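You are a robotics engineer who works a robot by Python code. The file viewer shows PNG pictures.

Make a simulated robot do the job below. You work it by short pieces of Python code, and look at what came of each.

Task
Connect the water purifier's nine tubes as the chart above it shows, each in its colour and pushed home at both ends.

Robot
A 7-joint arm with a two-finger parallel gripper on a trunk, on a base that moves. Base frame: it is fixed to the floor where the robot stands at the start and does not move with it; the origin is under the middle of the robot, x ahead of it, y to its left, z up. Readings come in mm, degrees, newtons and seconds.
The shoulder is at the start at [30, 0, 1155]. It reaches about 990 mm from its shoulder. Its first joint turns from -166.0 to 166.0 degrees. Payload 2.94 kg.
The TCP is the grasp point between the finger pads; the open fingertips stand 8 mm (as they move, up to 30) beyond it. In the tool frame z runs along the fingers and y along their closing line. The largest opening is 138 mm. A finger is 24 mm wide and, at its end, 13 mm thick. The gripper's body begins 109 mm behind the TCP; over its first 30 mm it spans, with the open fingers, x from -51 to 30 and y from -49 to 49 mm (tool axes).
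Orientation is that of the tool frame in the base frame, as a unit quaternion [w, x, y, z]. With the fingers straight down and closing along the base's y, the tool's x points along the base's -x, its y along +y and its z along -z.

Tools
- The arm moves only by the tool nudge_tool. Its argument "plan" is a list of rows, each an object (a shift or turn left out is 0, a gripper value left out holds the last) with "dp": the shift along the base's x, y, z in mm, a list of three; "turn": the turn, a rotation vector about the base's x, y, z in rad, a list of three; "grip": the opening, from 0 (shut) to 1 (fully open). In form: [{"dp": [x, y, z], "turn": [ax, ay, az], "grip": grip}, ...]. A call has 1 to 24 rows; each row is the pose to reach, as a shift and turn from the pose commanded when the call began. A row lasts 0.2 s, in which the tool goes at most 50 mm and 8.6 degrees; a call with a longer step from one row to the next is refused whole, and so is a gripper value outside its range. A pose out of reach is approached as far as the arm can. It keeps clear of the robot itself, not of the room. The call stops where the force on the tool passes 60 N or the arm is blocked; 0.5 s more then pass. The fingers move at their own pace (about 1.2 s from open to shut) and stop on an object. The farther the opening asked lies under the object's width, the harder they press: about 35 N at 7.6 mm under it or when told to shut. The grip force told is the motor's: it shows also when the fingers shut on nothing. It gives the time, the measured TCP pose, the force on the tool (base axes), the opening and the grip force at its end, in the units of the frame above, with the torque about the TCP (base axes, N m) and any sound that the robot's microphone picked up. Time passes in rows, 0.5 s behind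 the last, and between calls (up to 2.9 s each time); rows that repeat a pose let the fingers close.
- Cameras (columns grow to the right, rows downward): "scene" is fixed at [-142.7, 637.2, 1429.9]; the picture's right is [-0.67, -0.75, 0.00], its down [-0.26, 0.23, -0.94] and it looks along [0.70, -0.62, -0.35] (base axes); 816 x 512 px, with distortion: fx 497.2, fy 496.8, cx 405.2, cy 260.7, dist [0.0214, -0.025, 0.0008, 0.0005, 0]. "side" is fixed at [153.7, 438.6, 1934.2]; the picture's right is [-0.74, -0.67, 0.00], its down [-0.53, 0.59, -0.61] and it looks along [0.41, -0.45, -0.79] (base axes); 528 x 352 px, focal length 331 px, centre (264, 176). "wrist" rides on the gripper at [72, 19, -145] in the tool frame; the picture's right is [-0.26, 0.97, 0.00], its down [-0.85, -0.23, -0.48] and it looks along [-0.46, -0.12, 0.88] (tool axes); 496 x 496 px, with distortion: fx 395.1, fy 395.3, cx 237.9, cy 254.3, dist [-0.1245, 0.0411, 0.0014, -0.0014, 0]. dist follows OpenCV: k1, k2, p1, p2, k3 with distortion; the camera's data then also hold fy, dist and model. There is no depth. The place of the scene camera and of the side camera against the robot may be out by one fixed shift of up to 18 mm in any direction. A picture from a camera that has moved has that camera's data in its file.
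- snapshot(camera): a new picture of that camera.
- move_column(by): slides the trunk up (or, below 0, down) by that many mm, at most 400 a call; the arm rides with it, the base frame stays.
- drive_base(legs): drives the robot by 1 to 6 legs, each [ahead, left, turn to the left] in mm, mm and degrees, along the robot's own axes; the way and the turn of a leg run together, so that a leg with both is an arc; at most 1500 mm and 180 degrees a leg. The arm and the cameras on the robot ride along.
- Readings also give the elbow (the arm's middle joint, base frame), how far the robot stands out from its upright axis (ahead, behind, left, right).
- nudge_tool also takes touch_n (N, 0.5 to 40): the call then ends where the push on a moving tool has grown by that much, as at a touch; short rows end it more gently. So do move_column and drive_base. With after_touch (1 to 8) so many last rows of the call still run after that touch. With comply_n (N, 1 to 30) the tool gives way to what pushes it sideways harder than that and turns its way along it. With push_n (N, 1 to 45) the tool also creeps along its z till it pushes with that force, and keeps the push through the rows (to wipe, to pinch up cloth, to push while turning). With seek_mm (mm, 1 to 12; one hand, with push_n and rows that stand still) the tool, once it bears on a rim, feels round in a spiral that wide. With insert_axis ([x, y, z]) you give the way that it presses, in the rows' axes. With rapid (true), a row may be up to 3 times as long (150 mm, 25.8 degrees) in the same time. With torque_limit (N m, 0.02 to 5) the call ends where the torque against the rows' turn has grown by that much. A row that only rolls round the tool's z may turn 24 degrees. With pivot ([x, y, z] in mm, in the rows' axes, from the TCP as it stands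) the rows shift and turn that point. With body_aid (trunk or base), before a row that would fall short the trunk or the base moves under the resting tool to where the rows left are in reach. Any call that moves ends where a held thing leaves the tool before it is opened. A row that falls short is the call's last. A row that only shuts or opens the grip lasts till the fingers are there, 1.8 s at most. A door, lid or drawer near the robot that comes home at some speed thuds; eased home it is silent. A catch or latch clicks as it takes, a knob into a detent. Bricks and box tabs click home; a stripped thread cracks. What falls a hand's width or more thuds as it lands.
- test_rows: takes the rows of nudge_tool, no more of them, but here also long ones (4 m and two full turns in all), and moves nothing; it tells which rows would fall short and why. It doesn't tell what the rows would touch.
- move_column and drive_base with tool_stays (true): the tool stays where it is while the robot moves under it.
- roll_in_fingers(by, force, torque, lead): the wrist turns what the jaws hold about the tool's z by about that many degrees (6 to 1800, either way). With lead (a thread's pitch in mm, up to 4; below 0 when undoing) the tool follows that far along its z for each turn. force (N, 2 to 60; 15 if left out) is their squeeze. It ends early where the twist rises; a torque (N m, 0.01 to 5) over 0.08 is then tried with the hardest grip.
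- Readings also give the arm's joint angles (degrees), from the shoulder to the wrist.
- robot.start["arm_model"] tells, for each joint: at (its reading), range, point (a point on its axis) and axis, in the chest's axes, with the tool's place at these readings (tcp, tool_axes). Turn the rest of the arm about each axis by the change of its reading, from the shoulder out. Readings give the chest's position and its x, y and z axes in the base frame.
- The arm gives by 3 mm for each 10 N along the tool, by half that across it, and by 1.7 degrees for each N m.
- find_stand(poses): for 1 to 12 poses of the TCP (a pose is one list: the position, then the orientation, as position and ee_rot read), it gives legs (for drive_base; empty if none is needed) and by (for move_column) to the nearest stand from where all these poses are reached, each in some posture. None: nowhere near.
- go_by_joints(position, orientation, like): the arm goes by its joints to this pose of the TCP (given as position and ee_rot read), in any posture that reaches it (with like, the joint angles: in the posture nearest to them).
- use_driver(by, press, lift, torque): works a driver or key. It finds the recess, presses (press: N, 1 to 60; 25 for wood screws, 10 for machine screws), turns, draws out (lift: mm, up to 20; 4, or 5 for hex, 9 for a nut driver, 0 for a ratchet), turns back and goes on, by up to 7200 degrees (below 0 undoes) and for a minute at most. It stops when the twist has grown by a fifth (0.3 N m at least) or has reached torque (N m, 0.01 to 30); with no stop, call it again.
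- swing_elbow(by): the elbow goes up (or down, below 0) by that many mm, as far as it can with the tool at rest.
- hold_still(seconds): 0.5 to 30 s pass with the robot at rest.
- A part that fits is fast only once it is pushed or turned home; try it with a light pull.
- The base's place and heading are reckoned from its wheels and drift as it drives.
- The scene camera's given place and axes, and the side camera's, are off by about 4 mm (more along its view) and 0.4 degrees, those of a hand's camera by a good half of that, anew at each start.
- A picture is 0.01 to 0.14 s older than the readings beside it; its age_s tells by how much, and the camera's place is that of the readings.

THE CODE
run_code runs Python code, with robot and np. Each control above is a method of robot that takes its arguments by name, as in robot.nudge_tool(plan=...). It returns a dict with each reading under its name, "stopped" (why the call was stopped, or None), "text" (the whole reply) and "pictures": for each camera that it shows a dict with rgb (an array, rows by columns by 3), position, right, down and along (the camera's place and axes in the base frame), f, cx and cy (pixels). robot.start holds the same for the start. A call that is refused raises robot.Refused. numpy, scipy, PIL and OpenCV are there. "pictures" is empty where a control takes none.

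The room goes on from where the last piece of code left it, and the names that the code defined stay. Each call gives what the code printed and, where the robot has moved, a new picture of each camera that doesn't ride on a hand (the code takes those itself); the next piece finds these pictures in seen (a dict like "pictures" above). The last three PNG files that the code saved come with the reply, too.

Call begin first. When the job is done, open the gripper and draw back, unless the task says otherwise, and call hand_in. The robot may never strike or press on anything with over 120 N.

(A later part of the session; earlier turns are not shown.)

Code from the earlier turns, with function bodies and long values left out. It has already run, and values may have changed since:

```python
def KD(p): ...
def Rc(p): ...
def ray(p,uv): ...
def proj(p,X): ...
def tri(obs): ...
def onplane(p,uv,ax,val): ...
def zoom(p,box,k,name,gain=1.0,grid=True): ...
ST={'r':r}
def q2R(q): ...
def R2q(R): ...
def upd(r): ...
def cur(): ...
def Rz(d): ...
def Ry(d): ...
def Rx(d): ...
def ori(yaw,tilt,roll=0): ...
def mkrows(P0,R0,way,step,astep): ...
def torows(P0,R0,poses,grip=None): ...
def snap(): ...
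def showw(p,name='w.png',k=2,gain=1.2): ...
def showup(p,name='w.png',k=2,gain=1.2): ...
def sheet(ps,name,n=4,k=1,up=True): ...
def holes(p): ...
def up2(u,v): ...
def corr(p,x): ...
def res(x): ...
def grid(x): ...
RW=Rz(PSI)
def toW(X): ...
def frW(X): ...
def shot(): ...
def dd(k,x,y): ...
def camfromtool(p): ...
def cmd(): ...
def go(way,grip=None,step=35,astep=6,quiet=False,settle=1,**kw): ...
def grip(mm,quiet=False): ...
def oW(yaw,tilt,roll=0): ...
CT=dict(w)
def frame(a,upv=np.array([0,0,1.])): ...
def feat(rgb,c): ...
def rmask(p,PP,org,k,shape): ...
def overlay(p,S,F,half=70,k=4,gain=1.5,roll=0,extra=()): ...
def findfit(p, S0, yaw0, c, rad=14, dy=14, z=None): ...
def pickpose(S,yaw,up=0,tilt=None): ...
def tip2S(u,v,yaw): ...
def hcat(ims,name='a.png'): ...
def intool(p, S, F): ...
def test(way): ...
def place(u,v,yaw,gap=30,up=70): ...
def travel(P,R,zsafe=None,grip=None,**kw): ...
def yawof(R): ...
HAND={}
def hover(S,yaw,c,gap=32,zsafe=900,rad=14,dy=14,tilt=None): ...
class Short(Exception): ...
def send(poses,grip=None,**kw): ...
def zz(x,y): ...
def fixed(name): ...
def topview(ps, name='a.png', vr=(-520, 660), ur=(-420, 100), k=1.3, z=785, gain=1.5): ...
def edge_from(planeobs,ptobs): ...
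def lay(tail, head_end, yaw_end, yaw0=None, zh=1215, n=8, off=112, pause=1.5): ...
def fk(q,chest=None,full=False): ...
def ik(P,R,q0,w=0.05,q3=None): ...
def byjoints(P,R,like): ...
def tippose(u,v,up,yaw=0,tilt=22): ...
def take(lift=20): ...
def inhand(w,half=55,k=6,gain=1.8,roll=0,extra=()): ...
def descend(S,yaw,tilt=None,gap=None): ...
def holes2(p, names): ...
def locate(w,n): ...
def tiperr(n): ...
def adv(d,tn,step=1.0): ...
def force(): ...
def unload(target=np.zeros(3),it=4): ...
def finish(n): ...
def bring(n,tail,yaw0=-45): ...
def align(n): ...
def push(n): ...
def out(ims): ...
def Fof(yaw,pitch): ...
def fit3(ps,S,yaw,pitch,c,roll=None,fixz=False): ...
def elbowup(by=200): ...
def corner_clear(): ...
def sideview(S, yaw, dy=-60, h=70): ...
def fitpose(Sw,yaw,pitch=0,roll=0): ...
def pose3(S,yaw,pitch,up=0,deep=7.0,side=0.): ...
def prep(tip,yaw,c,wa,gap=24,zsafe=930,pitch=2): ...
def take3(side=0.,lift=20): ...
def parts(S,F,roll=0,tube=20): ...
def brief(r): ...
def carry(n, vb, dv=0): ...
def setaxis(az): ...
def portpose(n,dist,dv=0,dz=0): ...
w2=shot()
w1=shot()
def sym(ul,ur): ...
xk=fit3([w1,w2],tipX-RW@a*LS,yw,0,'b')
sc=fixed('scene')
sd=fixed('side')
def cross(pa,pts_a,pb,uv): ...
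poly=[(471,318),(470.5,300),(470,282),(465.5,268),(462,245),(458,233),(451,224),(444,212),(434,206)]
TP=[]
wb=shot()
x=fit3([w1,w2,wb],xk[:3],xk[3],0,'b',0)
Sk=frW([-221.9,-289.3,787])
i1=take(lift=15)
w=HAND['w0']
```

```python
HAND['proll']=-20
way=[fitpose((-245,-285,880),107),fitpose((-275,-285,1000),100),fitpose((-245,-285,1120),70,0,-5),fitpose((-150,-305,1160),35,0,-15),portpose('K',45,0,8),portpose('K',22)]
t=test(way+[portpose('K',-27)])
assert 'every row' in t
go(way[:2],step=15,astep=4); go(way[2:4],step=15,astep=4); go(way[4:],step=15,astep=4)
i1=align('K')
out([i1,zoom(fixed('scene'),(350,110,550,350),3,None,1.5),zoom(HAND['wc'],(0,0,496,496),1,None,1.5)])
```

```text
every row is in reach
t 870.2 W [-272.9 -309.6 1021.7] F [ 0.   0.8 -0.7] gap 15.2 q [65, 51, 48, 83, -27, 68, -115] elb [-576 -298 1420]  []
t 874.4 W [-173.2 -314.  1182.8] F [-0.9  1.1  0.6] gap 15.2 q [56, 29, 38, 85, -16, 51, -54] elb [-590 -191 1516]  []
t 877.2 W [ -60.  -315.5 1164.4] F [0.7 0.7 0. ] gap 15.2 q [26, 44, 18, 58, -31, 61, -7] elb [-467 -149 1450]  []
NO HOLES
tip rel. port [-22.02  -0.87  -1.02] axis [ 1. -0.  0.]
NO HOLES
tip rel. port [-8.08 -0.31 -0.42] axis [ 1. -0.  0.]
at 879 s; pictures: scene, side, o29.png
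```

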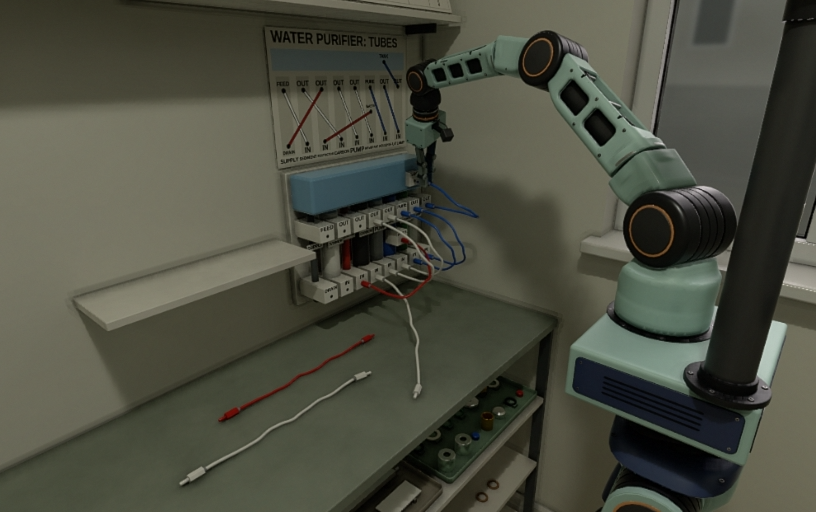

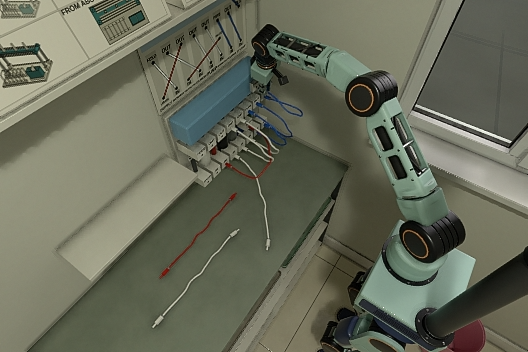

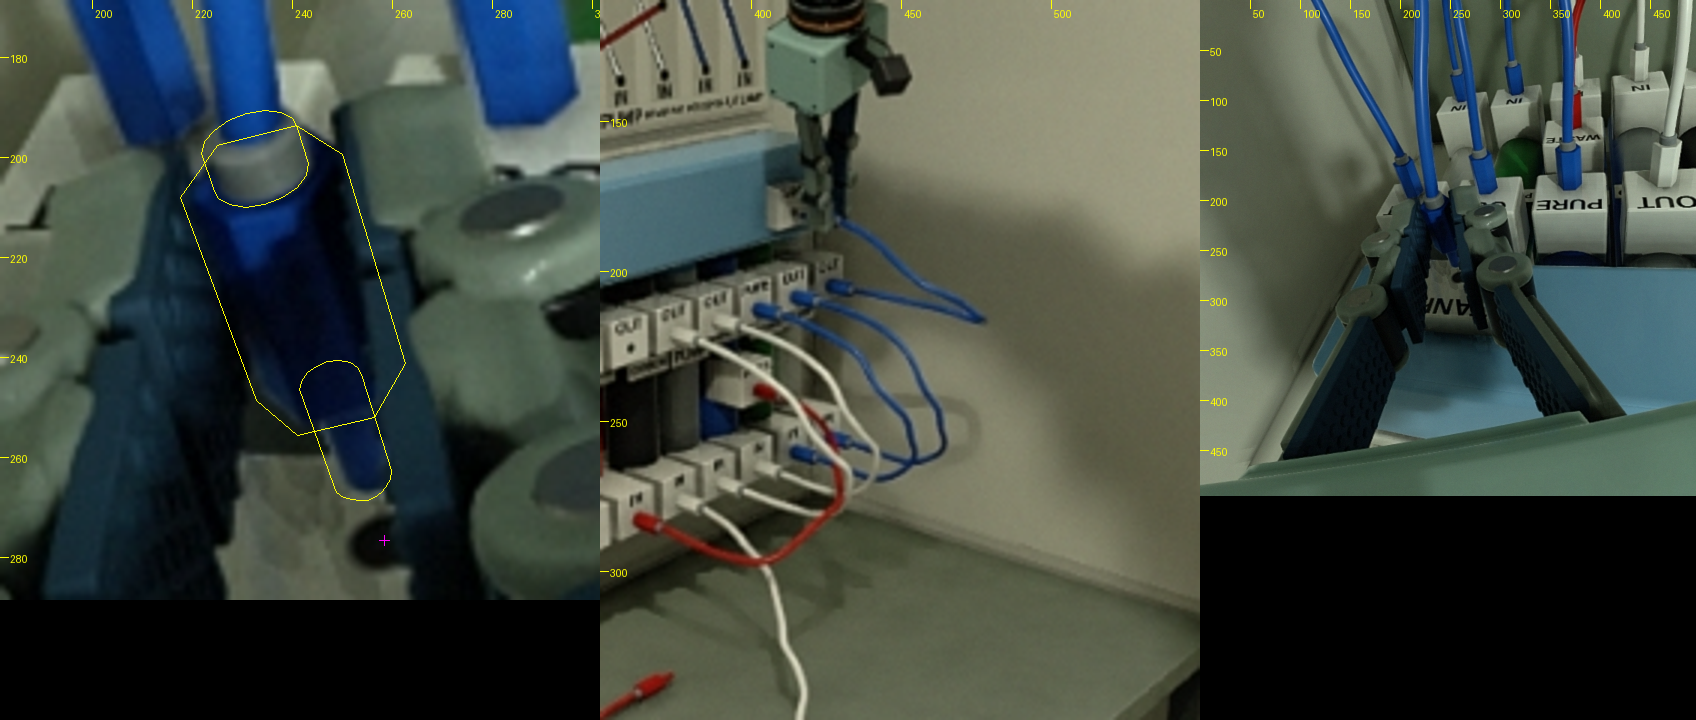

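```python
def pitchabout(az,s0=-28):
    c=HAND['St']+HAND['Ft'][:,0]*s0; a=np.array([-np.sqrt(1-az*az),0,az]); HAND['Ft']=frame(a,np.array([0,0,-1.])); HAND['St']=c-a*s0
pitchabout(HAND['Ft'][2,0]+0.03)
go(portpose('K',14),step=5,quiet=True,settle=2)
e,i0=tiperr('K')
go((cmd()[0]+RW@(np.array([-5,0.3,0])-e),cmd()[1]),step=4,settle=2,touch_n=4,quiet=True)
e,i1=tiperr('K')
c=dict(CT); c['rgb']=HAND['wc']['rgb']
out([i1,zoom(c,(230,240,280,290),12,None,2.5)])
```

```text
NO HOLES
tip rel. port [-15.15  -1.02  -2.82] axis [ 1.  0. -0.]
NO HOLES
tip rel. port [-4.11  0.79  0.46] axis [ 1.  0. -0.]
at 881 s; pictures: scene, side, o30.png
```

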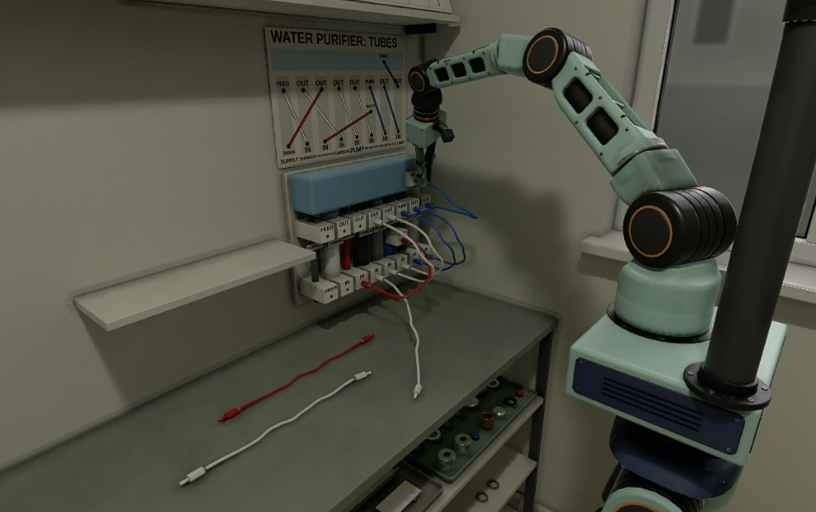

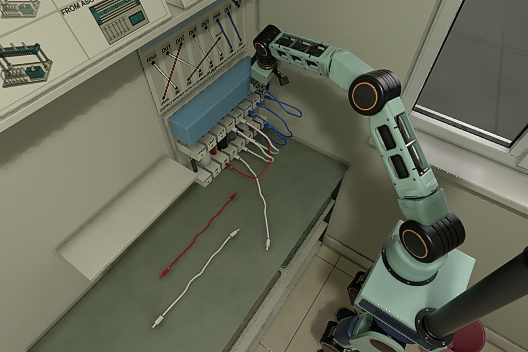

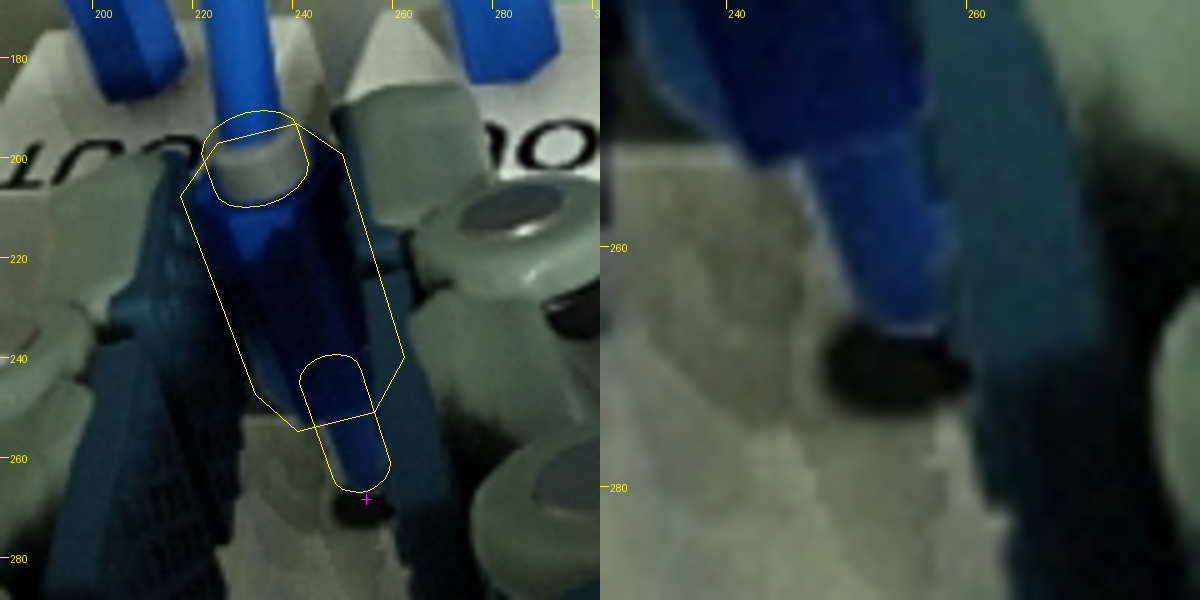

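```python
HAND['e']=np.array([-4.3,1.7,-0.7])
i1=push('K')
HAND['proll']=0; TILT=20.0
go([(frW([-230,-250,1260]),oW(0,TILT))])
out([i1,zoom(fixed('scene'),(350,110,550,350),3,None,1.5),topview([fixed('side')],None,vr=(-300,560),k=1.2)])
```

```text
-1.1:1,0,0 1.3:-0,-0,1 2.8:-1,2,-1 4.8:-3,2,-3 4.9:-6,2,-3 8.0:-4,2,-1 9.1:-7,3,-2 9.4:-9,4,-1 11.0:-13,3,-1 14.1:-10,3,-2 14.8:-11,2,-1*snap 14.8:-13,3,-1 15.0:-17,2,-1
unloaded [ 1.4  -2.05  0.73] pull [ 5.62 -0.32  0.3 ] moved -0.1
F [-1.09  2.17  1.03]
t 907.5 W [ -80.1 -293.6 1221.9] F [ 0.2 -0.3 -0.1] gap 29.9 q [28, 36, 20, 63, -29, 62, -7] elb [-500 -138 1485]  []
NO HOLES
t 909.2 W [-230.2 -250.6 1256.6] F [-0.2 -0.6 -0.3] gap 29.9 q [55, 12, 32, 93, 2, 57, -26] elb [-645 -113 1562]  []
at 909 s; pictures: scene, side, o31.png
```

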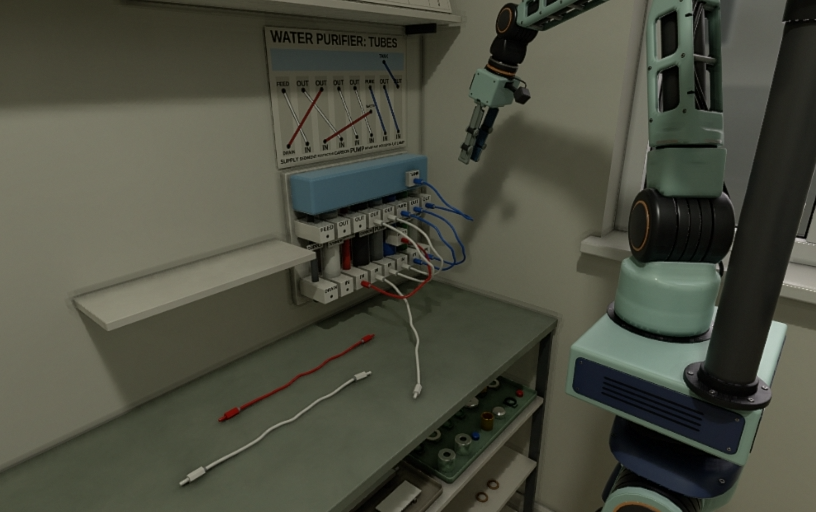

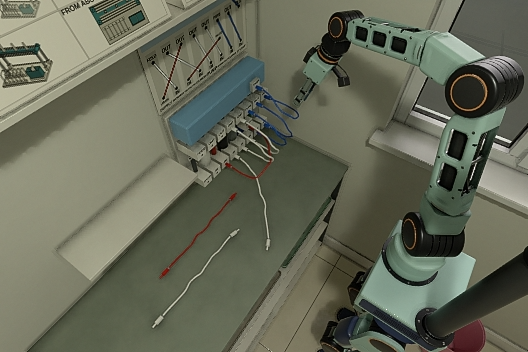

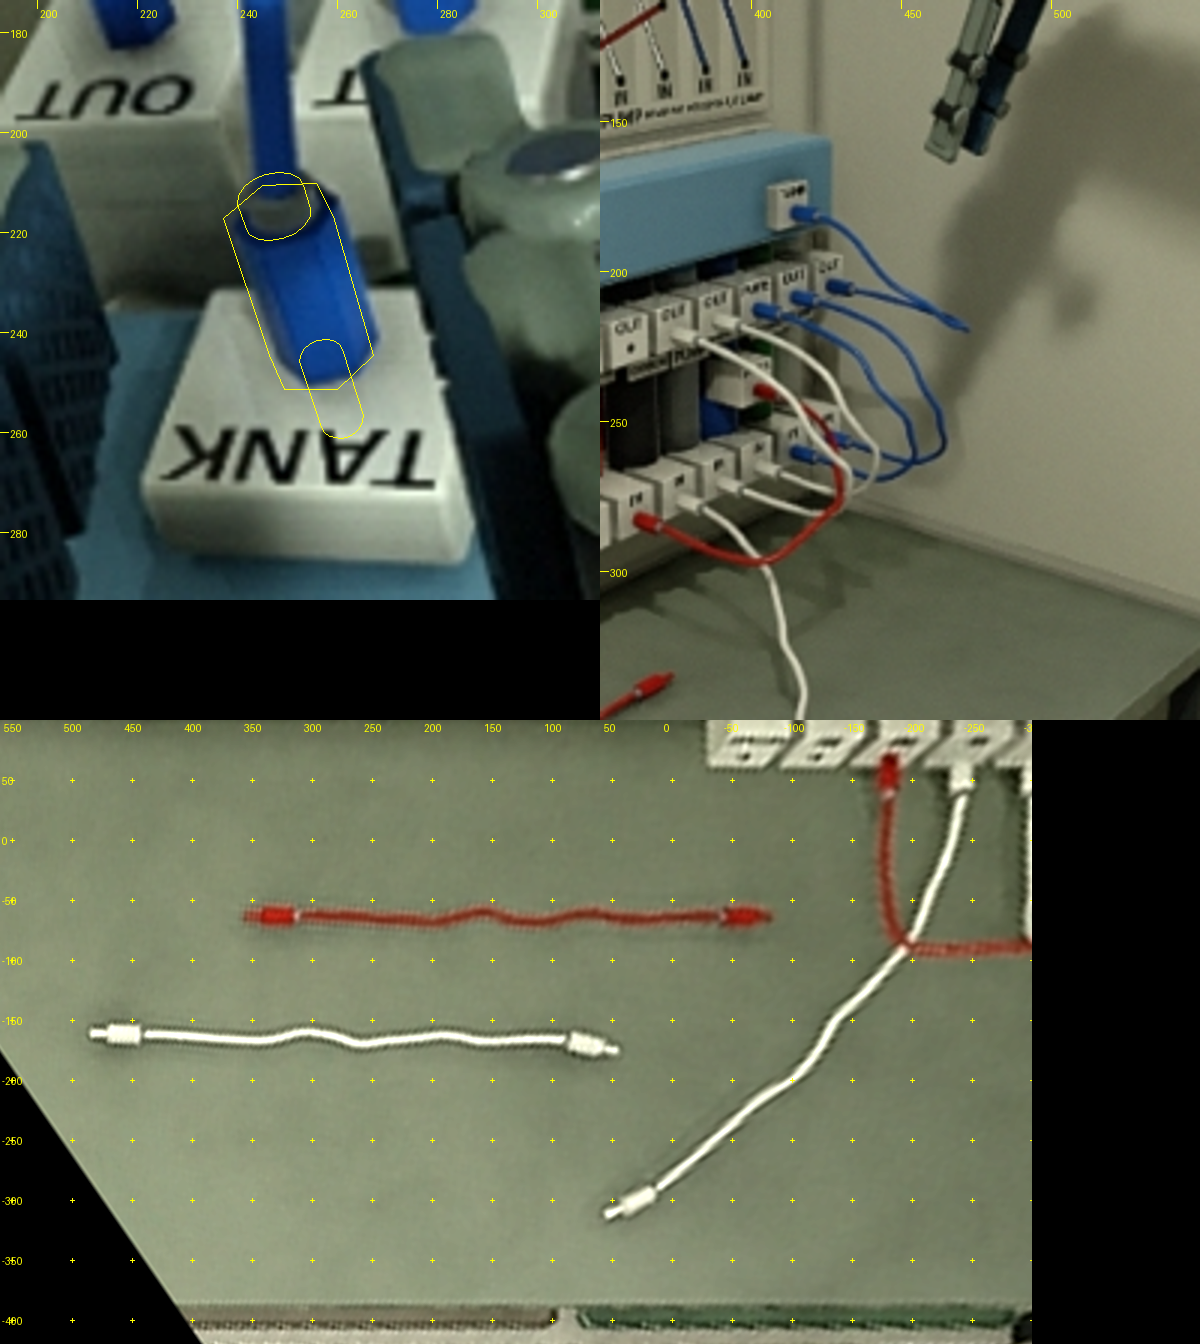

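```python
go([(frW([-260,-60,1150]),oW(0,22)),(frW([-200,-20,950]),oW(0,22)),tippose(-90,-20,70)],grip=0.0)
r=upd(robot.move_column(by=-70,tool_stays=True)); ST['cmd']=cur(); brief(r)
go([tippose(-32,-38,30)],step=15,touch_n=4)
r=go(tippose(-32,-38,3.0),step=4,touch_n=3)
r=go(tippose(-118,-34,3.0),step=5,touch_n=6)
go([tippose(-110,-34,10),tippose(-112,-10,60)],step=15)
# and the tube further along, so that the end lies straighter
go([tippose(-50,25,45),tippose(-50,25,20)],step=15,touch_n=4)
w=shot()
out([zoom(w,(0,0,496,496),1,None,1.5),topview([fixed('side')],None,vr=(-200,400),ur=(-300,50),k=1.6),topview([w],None,vr=(-150,200),ur=(-220,0),k=2)])
```

```text
t 913.4 W [-101.5  -21.2  880.7] F [-0.3  0.7 -0.2] gap 0.0 q [5, 52, 9, 97, -38, 11, 35] elb [-411  -58 1410]  []
t 915.1 W [-100.7  -20.   880.7] F [ 0.3 -0.6 -0.3] gap 0.0 q [10, 44, 17, 98, -37, 19, 32] elb [-445  -79 1381]  []
t 918.5 W [-43.  -37.6 839.8] F [ 0.3 -0.5 -0.1] gap 0.0 q [12, 56, 19, 83, -37, 22, 27] elb [-405  -96 1321]  []
t 920.5 W [-42.7 -38.2 811.8] F [ 0.3 -0.4 -0.6] gap 0.0 q [11, 59, 17, 82, -37, 20, 28] elb [-396  -92 1305]  []
t 924.6 W [-127.   -33.2  812.4] F [0.2 0.9 1.7] gap 0.0 q [4, 49, 6, 103, -38, 7, 35] elb [-422  -56 1357]  []
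t 926.2 W [-121.8   -9.3  867.4] F [ 0.1 -0.1 -0.3] gap 0.0 q [6, 43, 13, 102, -38, 15, 35] elb [-447  -58 1386]  []
t 930.5 W [-59.6  24.6 828.4] F [ 0.1 -0.1 -0.6] gap 0.0 q [2, 55, 13, 86, -36, 20, 35] elb [-404  -44 1325]  []
at 931 s; pictures: scene, side, o32.png
```

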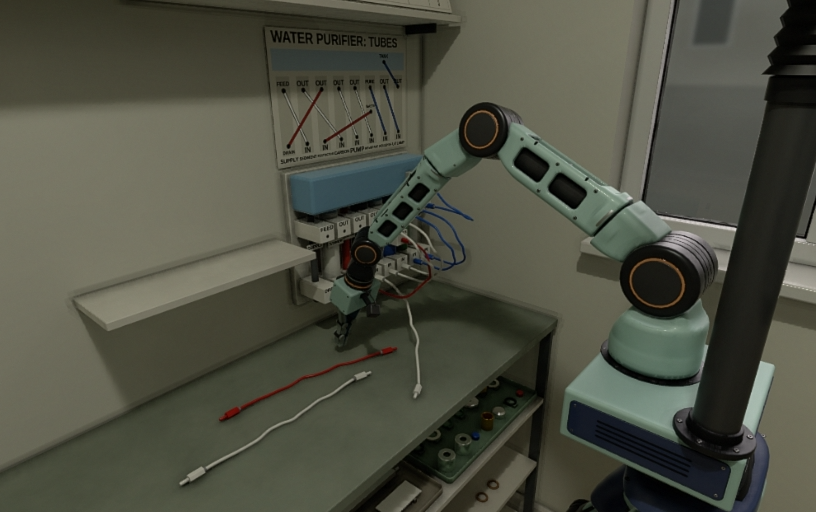

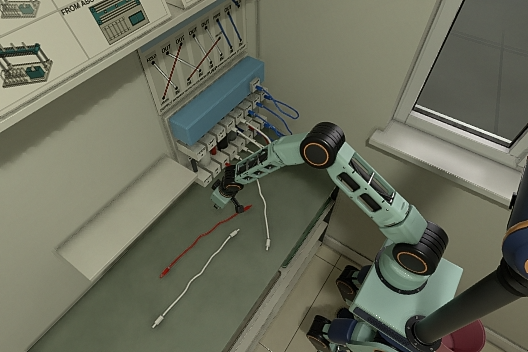

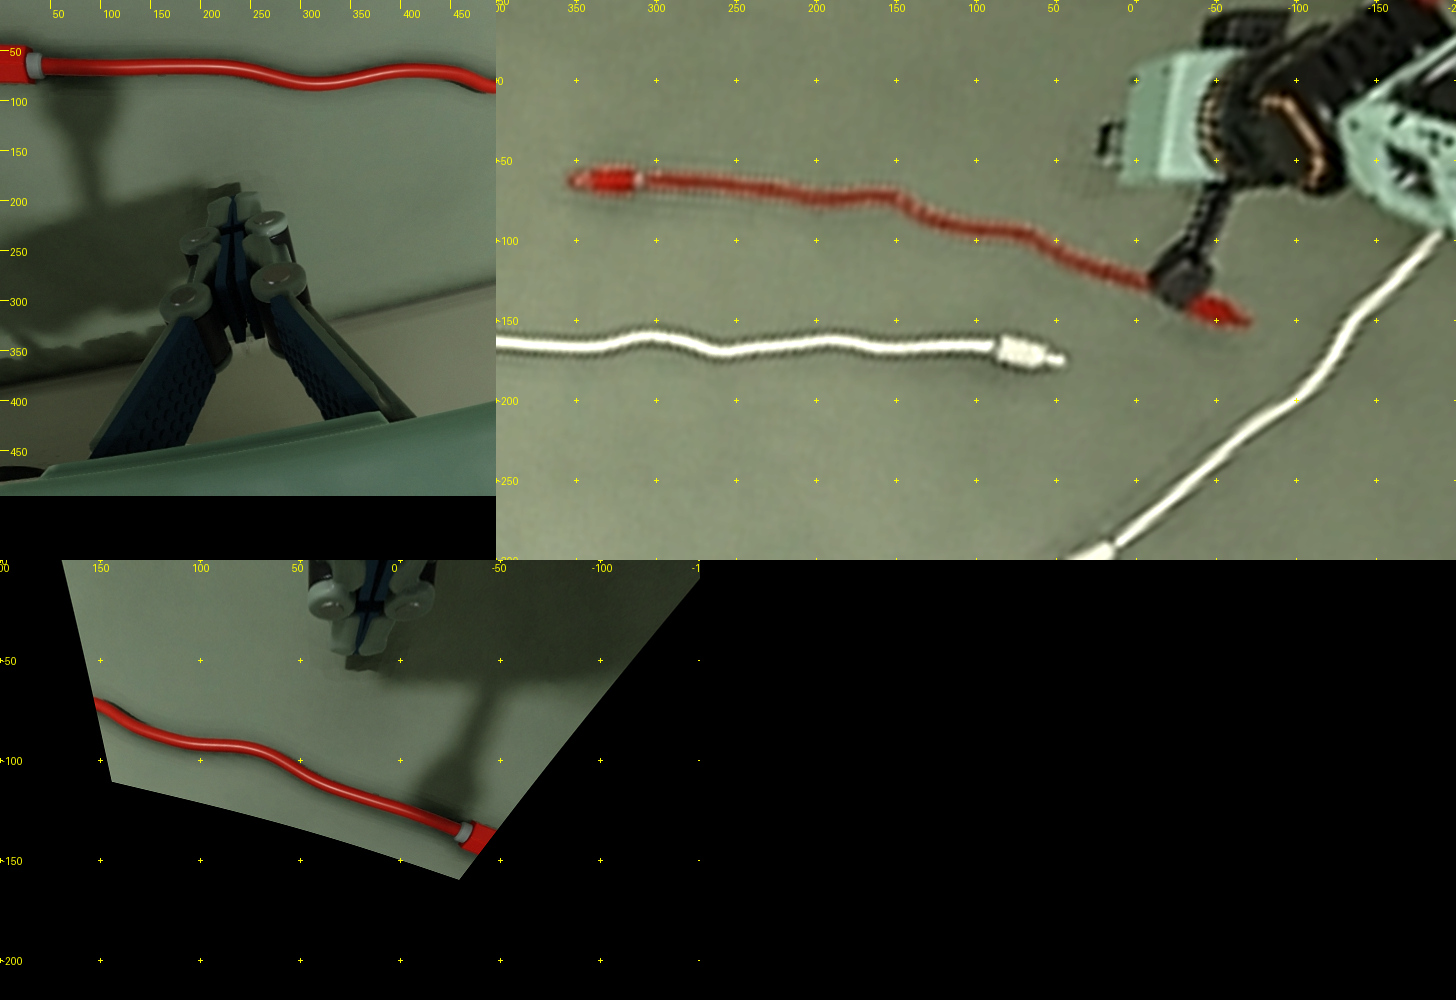

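```python
go([tippose(-70,25,60),(frW([-170,10,900]),oW(0,TILT)),(frW([-170,-10,900]),oW(-55,TILT)),(frW([-150,-25,890]),oW(-105,TILT))],grip=32/138,step=20)
i1=hover(tip2S(-152,-73,-108),-108,'r',gap=32,zsafe=880)
assert HAND['sc']>0.4
i2=take()
go([(frW([-160,-35,900]),oW(-100,TILT)),(frW([-165,-25,1000]),oW(-92,TILT)),(frW([-165,-20,1110]),oW(-90,TILT)),(frW([-175,-20,1205]),oW(-88,TILT))],step=18)
out([i1,i2])
```

```text
t 936.8 W [-150.9  -25.3  890. ] F [0.3 0.3 0.4] gap 32.0 q [-19, 53, -15, 76, -6, 59, 117] elb [-424   59 1335]  []
found [-148.12  -56.53  787.  ] -111.5 0.66 moved 2.3 q [-17, 59, -16, 71, -4, 58, 118]
touch dz 1.5 xy err [-0.5  -0.44]
pre-grip [-147.49  -55.64  787.  ] -111.5 0.61 tool [-13.36   1.21  31.45] [-0.94 -0.    0.34]
t 942.2 W [-139.4  -34.8  832.1] F [-0.3  0.1  0. ] gap 15.1 q [-17, 62, -16, 69, -3, 59, 121] elb [-396   53 1284]  []
t 947.1 W [-173.8  -21.5 1204.3] F [ 0.5 -0.2 -0.3] gap 15.1 q [-22, 29, -17, 65, -11, 88, 95] elb [-527   30 1446]  []
at 947 s; pictures: scene, side, o33.png
```

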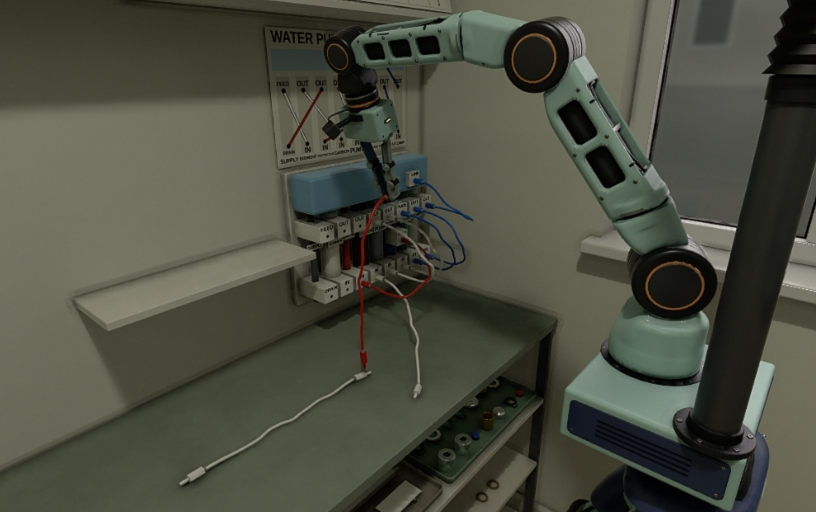

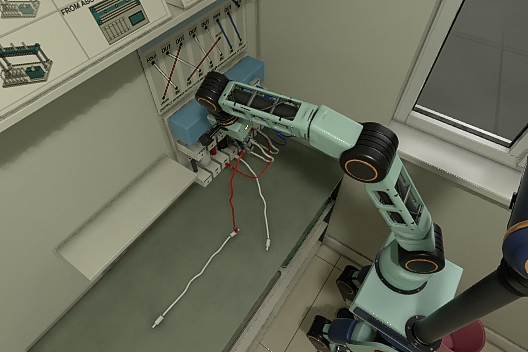

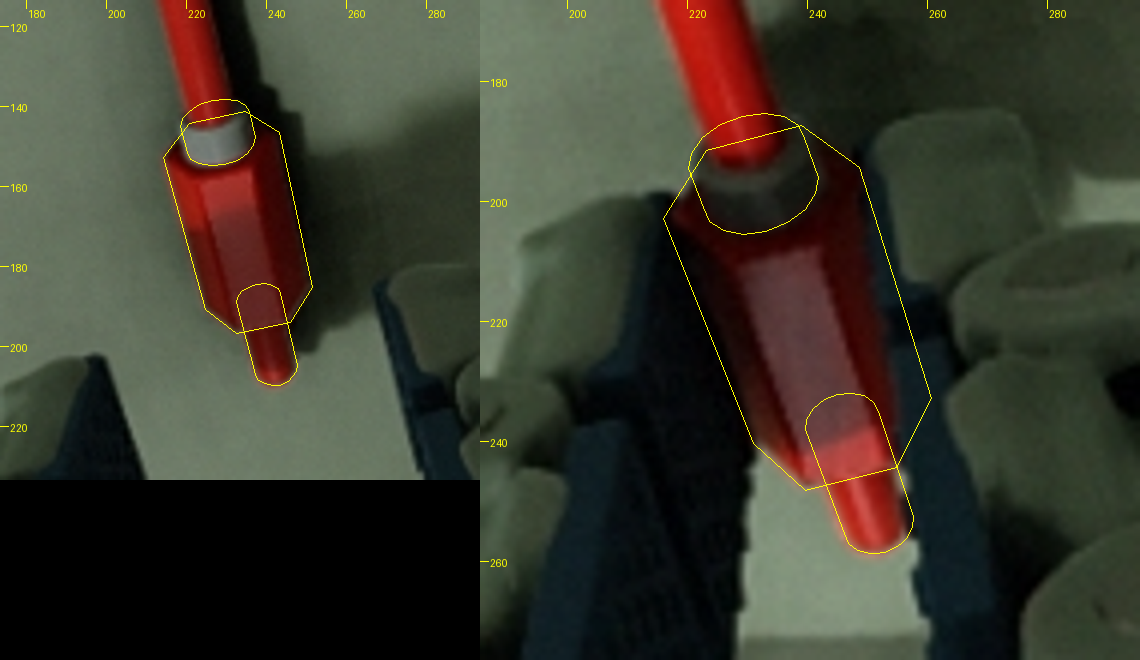

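```python
HAND['proll']=5
go((frW([-200,-60,1215]),oW(-30,TILT)),step=20,astep=4,quiet=True)
he=toW(portpose('B0',70,0,15)[0])
lay((-322,-195),he,0,yaw0=33,zh=1195)
go([portpose('B0',60,0,10),portpose('B0',22)],step=10,touch_n=5)
i1=align('B0')
out([i1,zoom(fixed('scene'),(280,180,540,400),3,None,1.5),zoom(HAND['wc'],(0,0,496,496),1,None,1.5)])
```

```text
t 962.3 W [-109.1   -0.6  946.5] F [ 0.2 -0.3 -0.1] gap 15.1 q [-15, 36, -14, 97, 16, 27, -9] elb [-484   14 1413]  []
t 964.7 W [-61.1  -1.2 931. ] F [ 0.3 -0.8  0.2] gap 15.1 q [-7, 44, -9, 86, 20, 31, -13] elb [-446   -4 1381]  []
NO HOLES
tip rel. port [-22.83  -0.85  -0.41] axis [1. 0. 0.]
NO HOLES
tip rel. port [-5.25  1.03  0.11] axis [1. 0. 0.]
at 966 s; pictures: scene, side, o34.png
```

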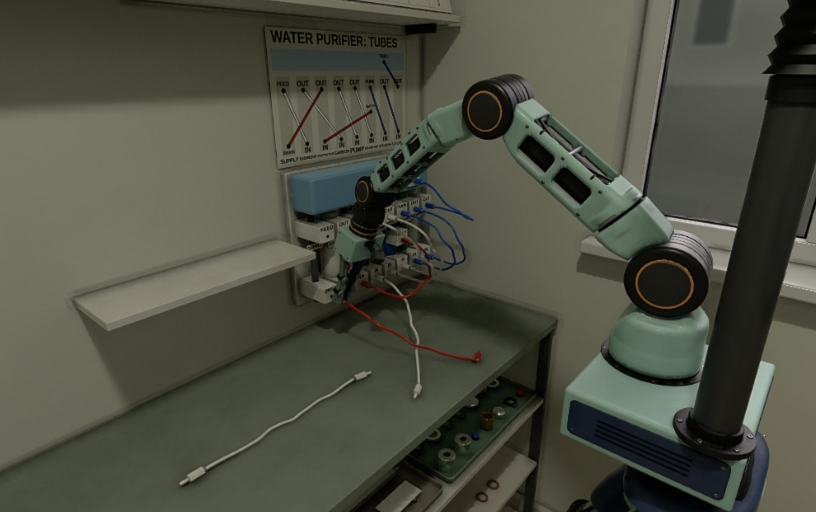

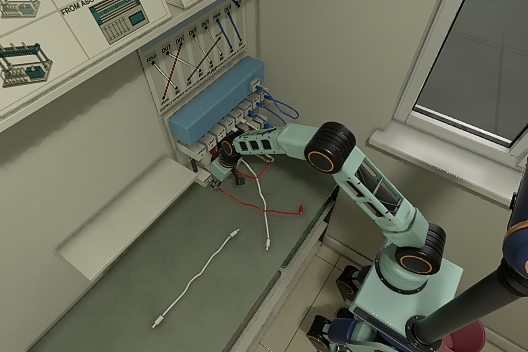

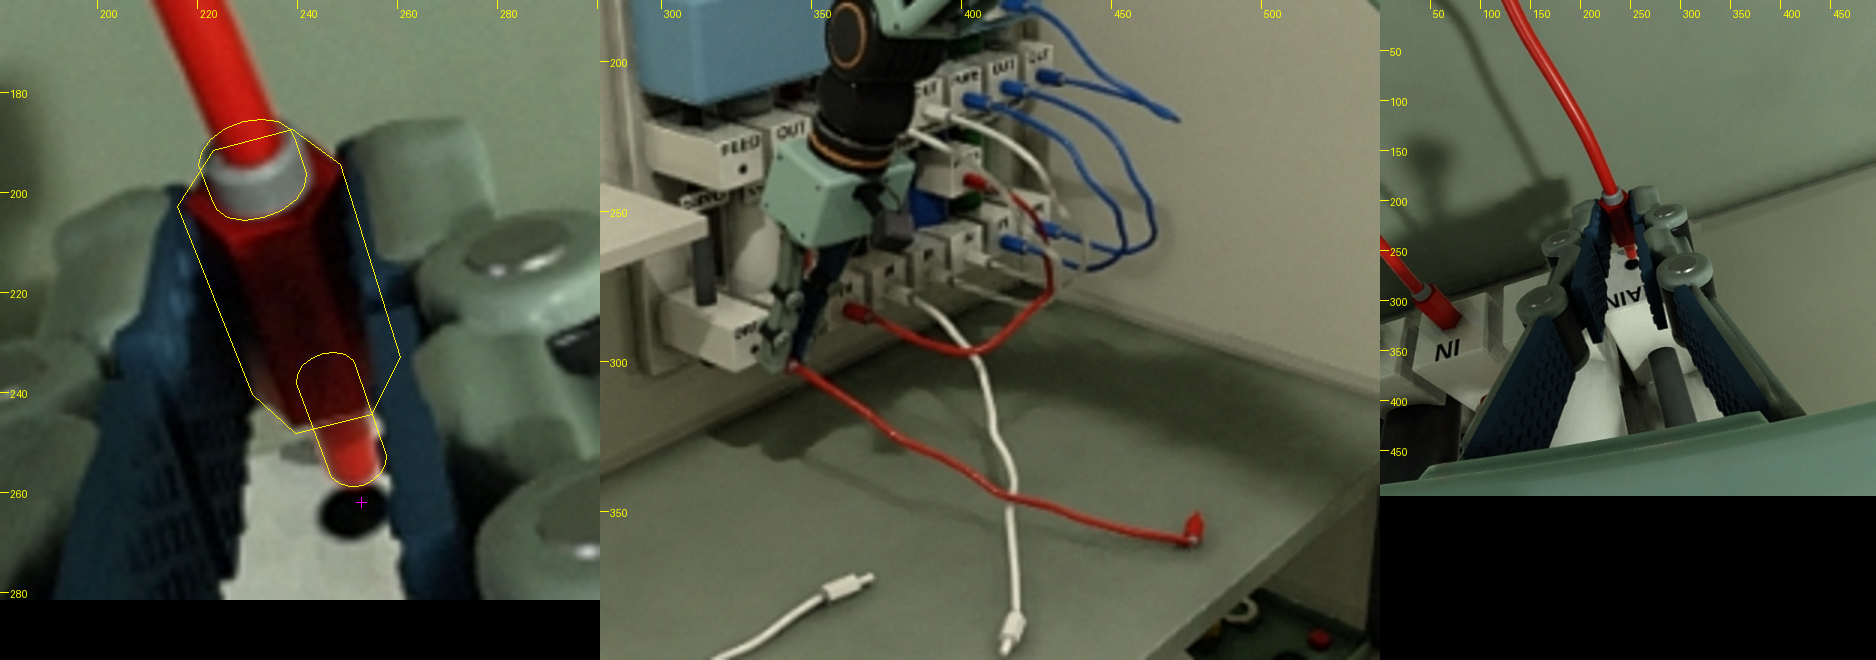

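```python
go((cmd()[0]+RW@np.array([-1,-1.6,0.6]),cmd()[1]),quiet=True,settle=2)
e,i0=tiperr('B0')
c=dict(CT); c['rgb']=HAND['wc']['rgb']
out([i0,zoom(c,(230,235,280,285),12,None,2)])
```

```text
NO HOLES
tip rel. port [-8.59  0.46  0.78] axis [1. 0. 0.]
at 967 s; pictures: scene, side, o35.png
```

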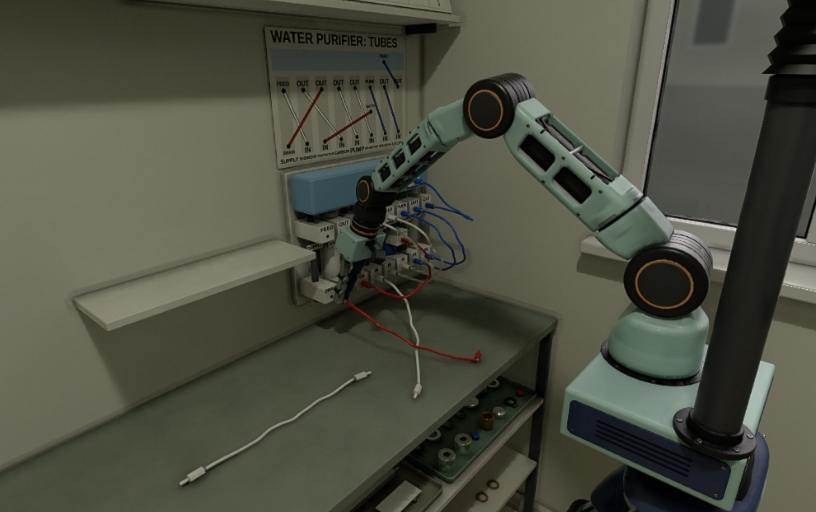

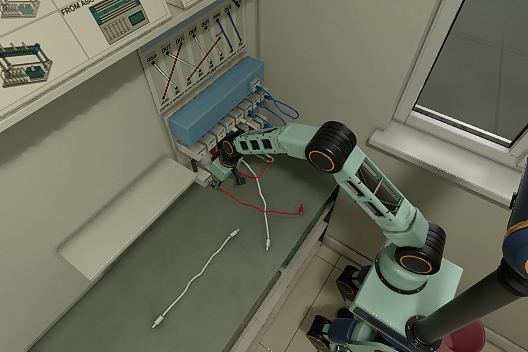

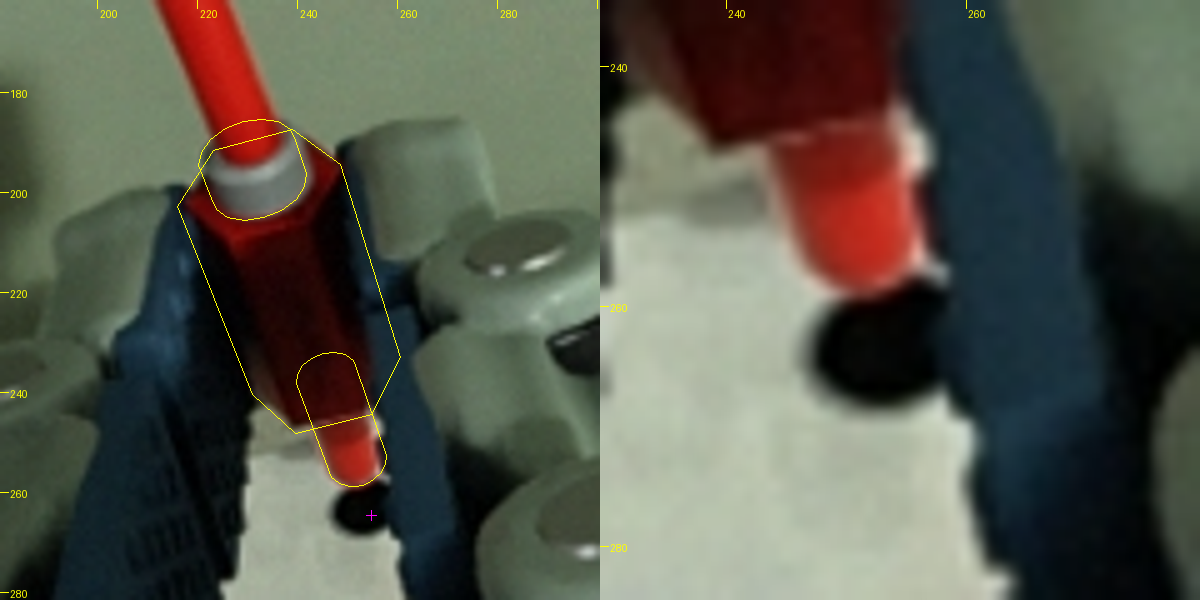

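```python
HAND['e']=np.array([-6.5,0.3,0.3])
i1=push('B0'); HAND['proll']=0
go((frW([-190,10,1000]),oW(0,TILT)),quiet=True)
i2=hover(tip2S(-176,44,-103),-103,'w',gap=32)
assert HAND['sc']>0.35
i3=take()
go([(frW([-180,85,950]),oW(-98,TILT)),(frW([-190,70,1080]),oW(-90,TILT)),(frW([-205,50,1200]),oW(-80,TILT))],step=20)
i4=bring('B1',(-275,215),yaw0=-50)
out([i1,i3,i4,zoom(fixed('scene'),(280,180,540,440),3,None,1.5)])
```

```text
-2.3:-0,-0,-1 -1.8:-0,0,-0 2.2:1,0,0 3.5:-2,-1,0 5.4:-3,-1,0 8.7:-2,-1,-1 10.6:-5,0,0 11.1:-6,0,0 10.0:-9,-0,2 10.8:-12,-3,1 13.4:-14,-1,1 14.7:-10,1,2*snap 17.0:-12,1,0 17.2:-13,0,2
unloaded [ 0.75  1.49 -2.82] pull [ 5.99  0.46 -0.99] moved -0.3
F [ 0.32  0.32 -0.04]
t 991.8 W [-84.8  -7.  987.5] F [-0.3  0.2  0.1] gap 29.9 q [-8, 35, -10, 90, 18, 34, -12] elb [-481   -7 1417]  []
NO HOLES
found [-174.17   61.13  787.  ] -99.5 0.35 moved 2.9 q [-44, 66, -44, 72, 26, 63, 107]
touch dz 1.7 xy err [-1.22  2.04]
pre-grip [-173.35   61.42  787.  ] -103.0 0.45 tool [-14.1    1.32  31.71] [-0.94 -0.06  0.34]
t 1003.7 W [-171.3   85.5  833.2] F [ 0.4 -0.6 -0.7] gap 15.2 q [-45, 67, -42, 75, 25, 59, 104] elb [-462  189 1263]  []
t 1008.1 W [-206.    46.9 1201.6] F [ 0.1 -0.2 -0.6] gap 15.2 q [-53, 31, -53, 73, 5, 84, 83] elb [-571  112 1443]  []
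t 1017.2 W [-109.8  -55.6  948.2] F [-0.4 -0.2  0.3] gap 15.2 q [-8, 36, -14, 97, 19, 27, -18] elb [-479   -9 1417]  []
NO HOLES
tip rel. port [-21.7   -1.91   0.12] axis [1. 0. 0.]
NO HOLES
tip rel. port [-8.92 -0.01  0.09] axis [1. 0. 0.]
at 1020 s; pictures: scene, side, o36.png
```

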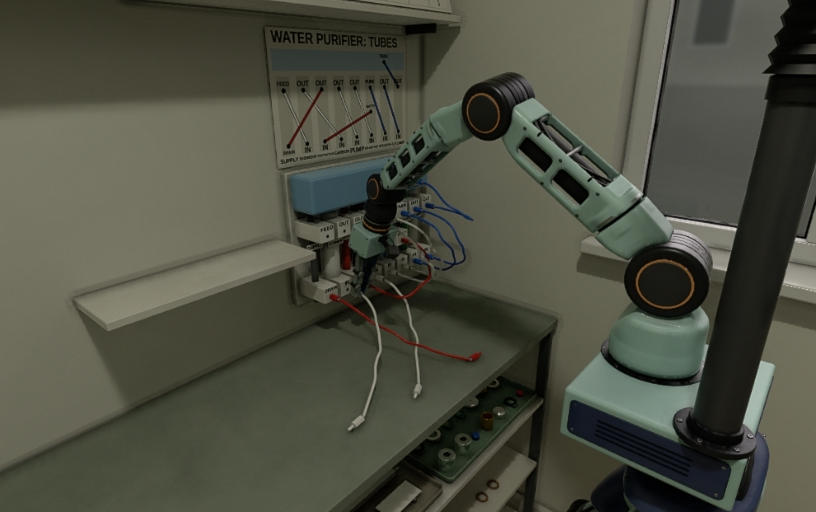

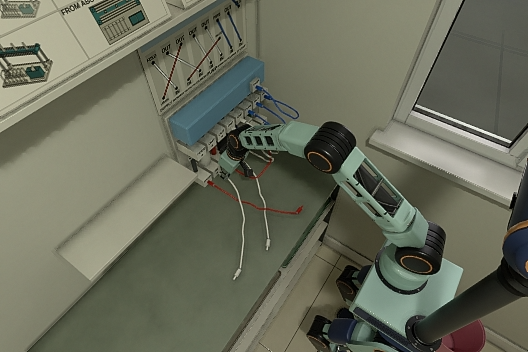

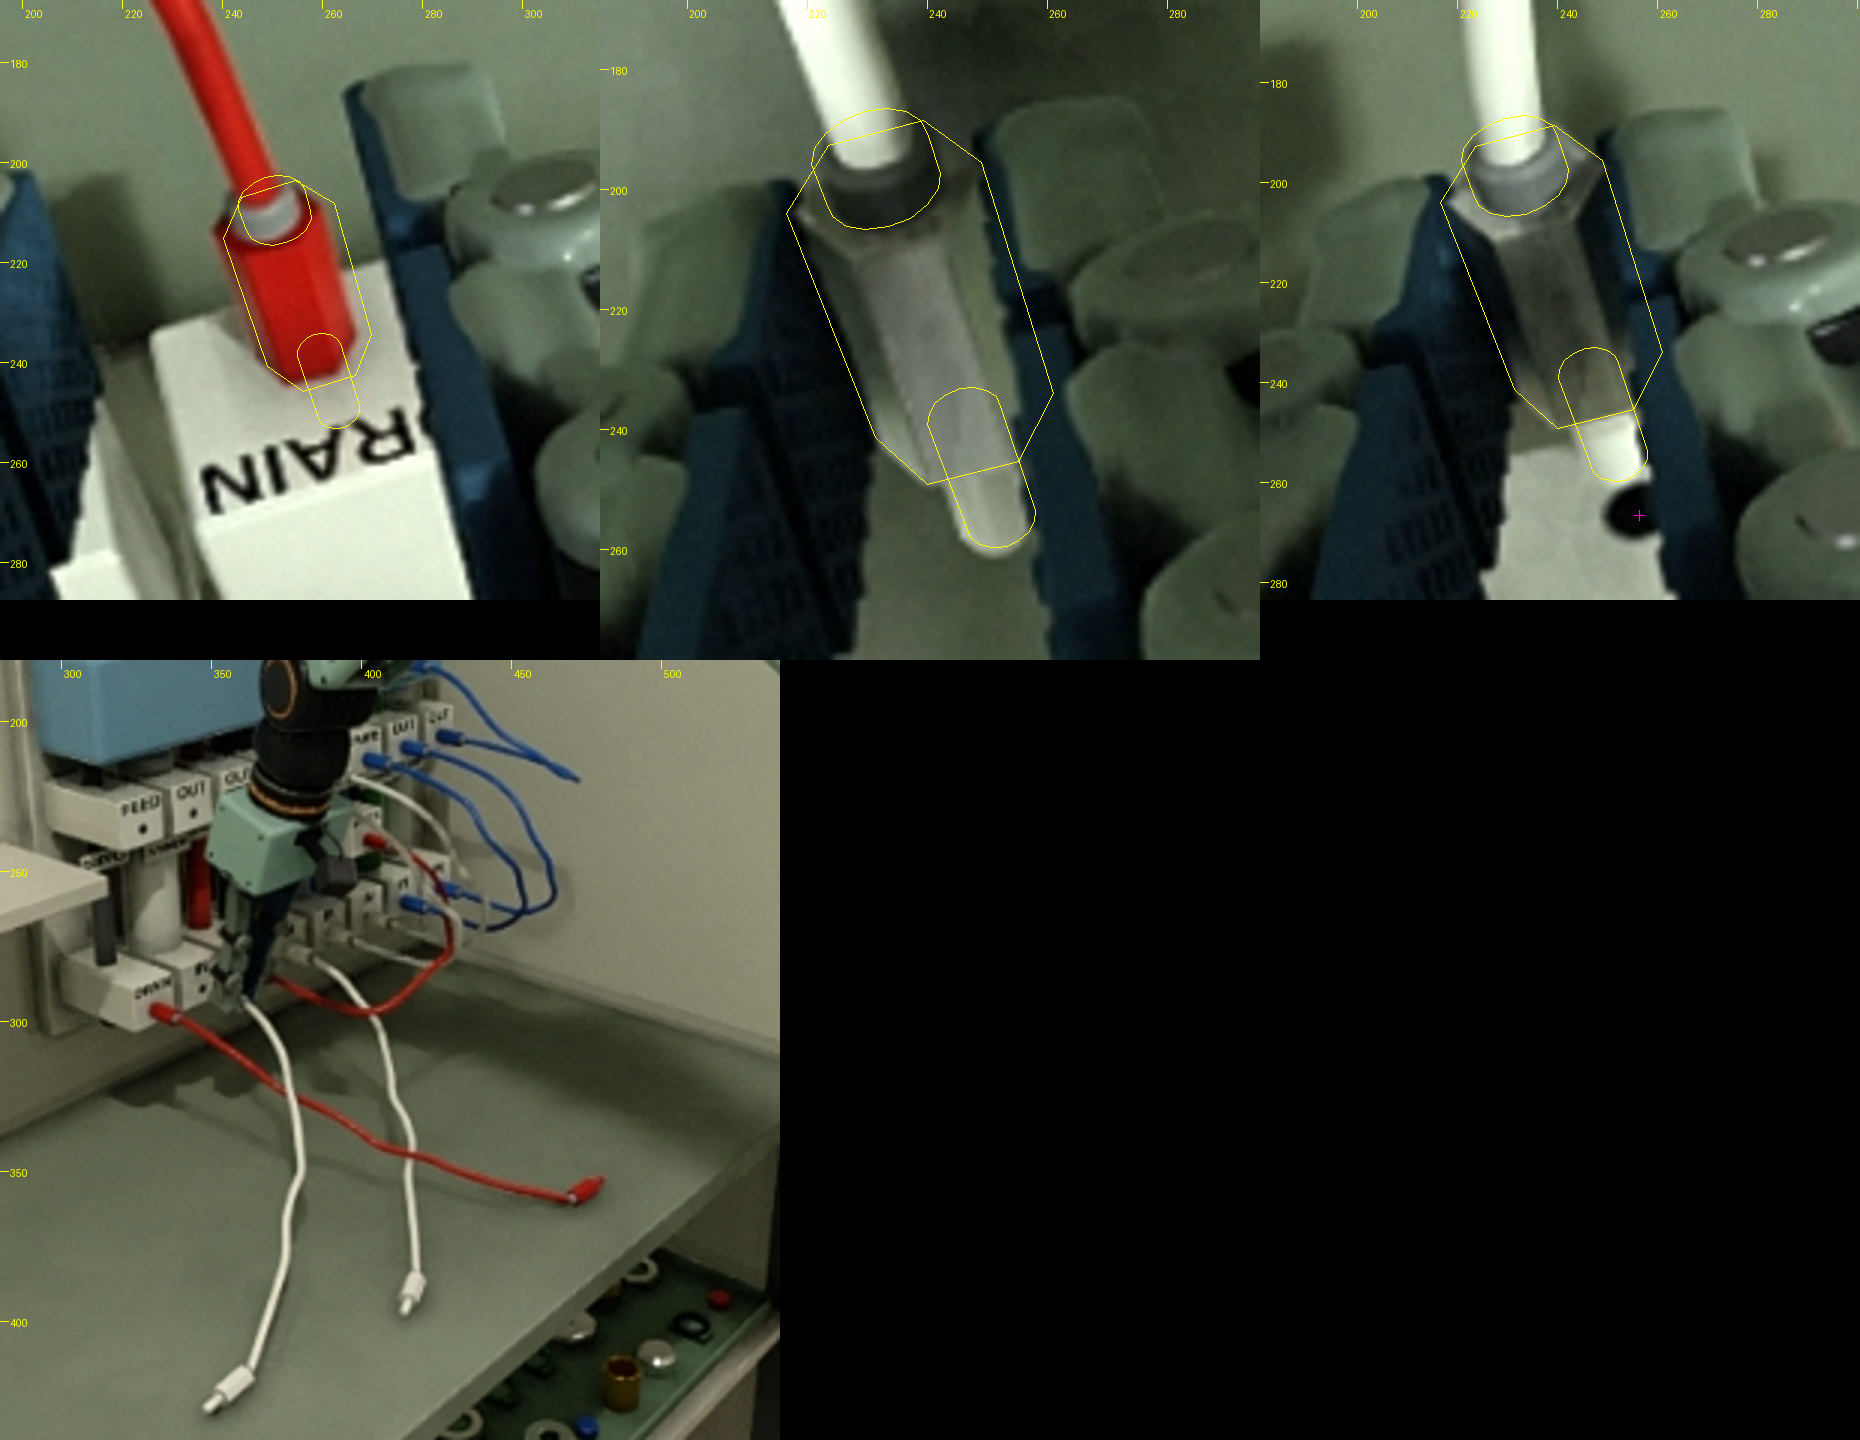

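```python
HAND['e']=np.array([-8.5,-0.2,0.9])
i1=push('B1')
go((frW([-200,20,1000]),oW(0,TILT)),quiet=True)
sc=fixed('scene'); tipw=toW(onplane(sc,(348,429.5),2,787)); colw=toW(onplane(sc,(363,416.5),2,787))
tv=topview([sc],None,vr=(-300,350),ur=(-400,-100),k=2)
go([(frW([-250,215,930]),oW(25,5)),(frW([-250,230,895]),oW(30,0))],quiet=True,settle=2)
WA=shot()
out([i1,tv,topview([WA],None,vr=(80,330),ur=(-390,-180),k=2.5,z=787,gain=1.3)])
```

```text
-5.7:-0,-0,0 -4.1:-0,0,-1 -2.1:-1,1,0 0.2:-0,0,-0 2.3:-3,-0,1 5.6:-3,-0,0 7.1:-4,0,0 7.7:-6,0,1 8.3:-6,-1,0 9.2:-10,0,1 9.7:-11,-1,1 9.6:-14,-1,2 13.3:-10,-0,1*snap 14.5:-13,-1,2
unloaded [-0.44 -0.17 -0.5 ] pull [ 5.16 -0.33  0.09] moved 0.6
F [0.28 0.12 0.08]
t 1043.9 W [-83.5 -52.6 987. ] F [-0.2 -0.3 -0.3] gap 29.7 q [-10, 36, -16, 90, 18, 35, -15] elb [-480   -2 1419]  []
NO HOLES
at 1048 s; pictures: scene, side, o37.png
```

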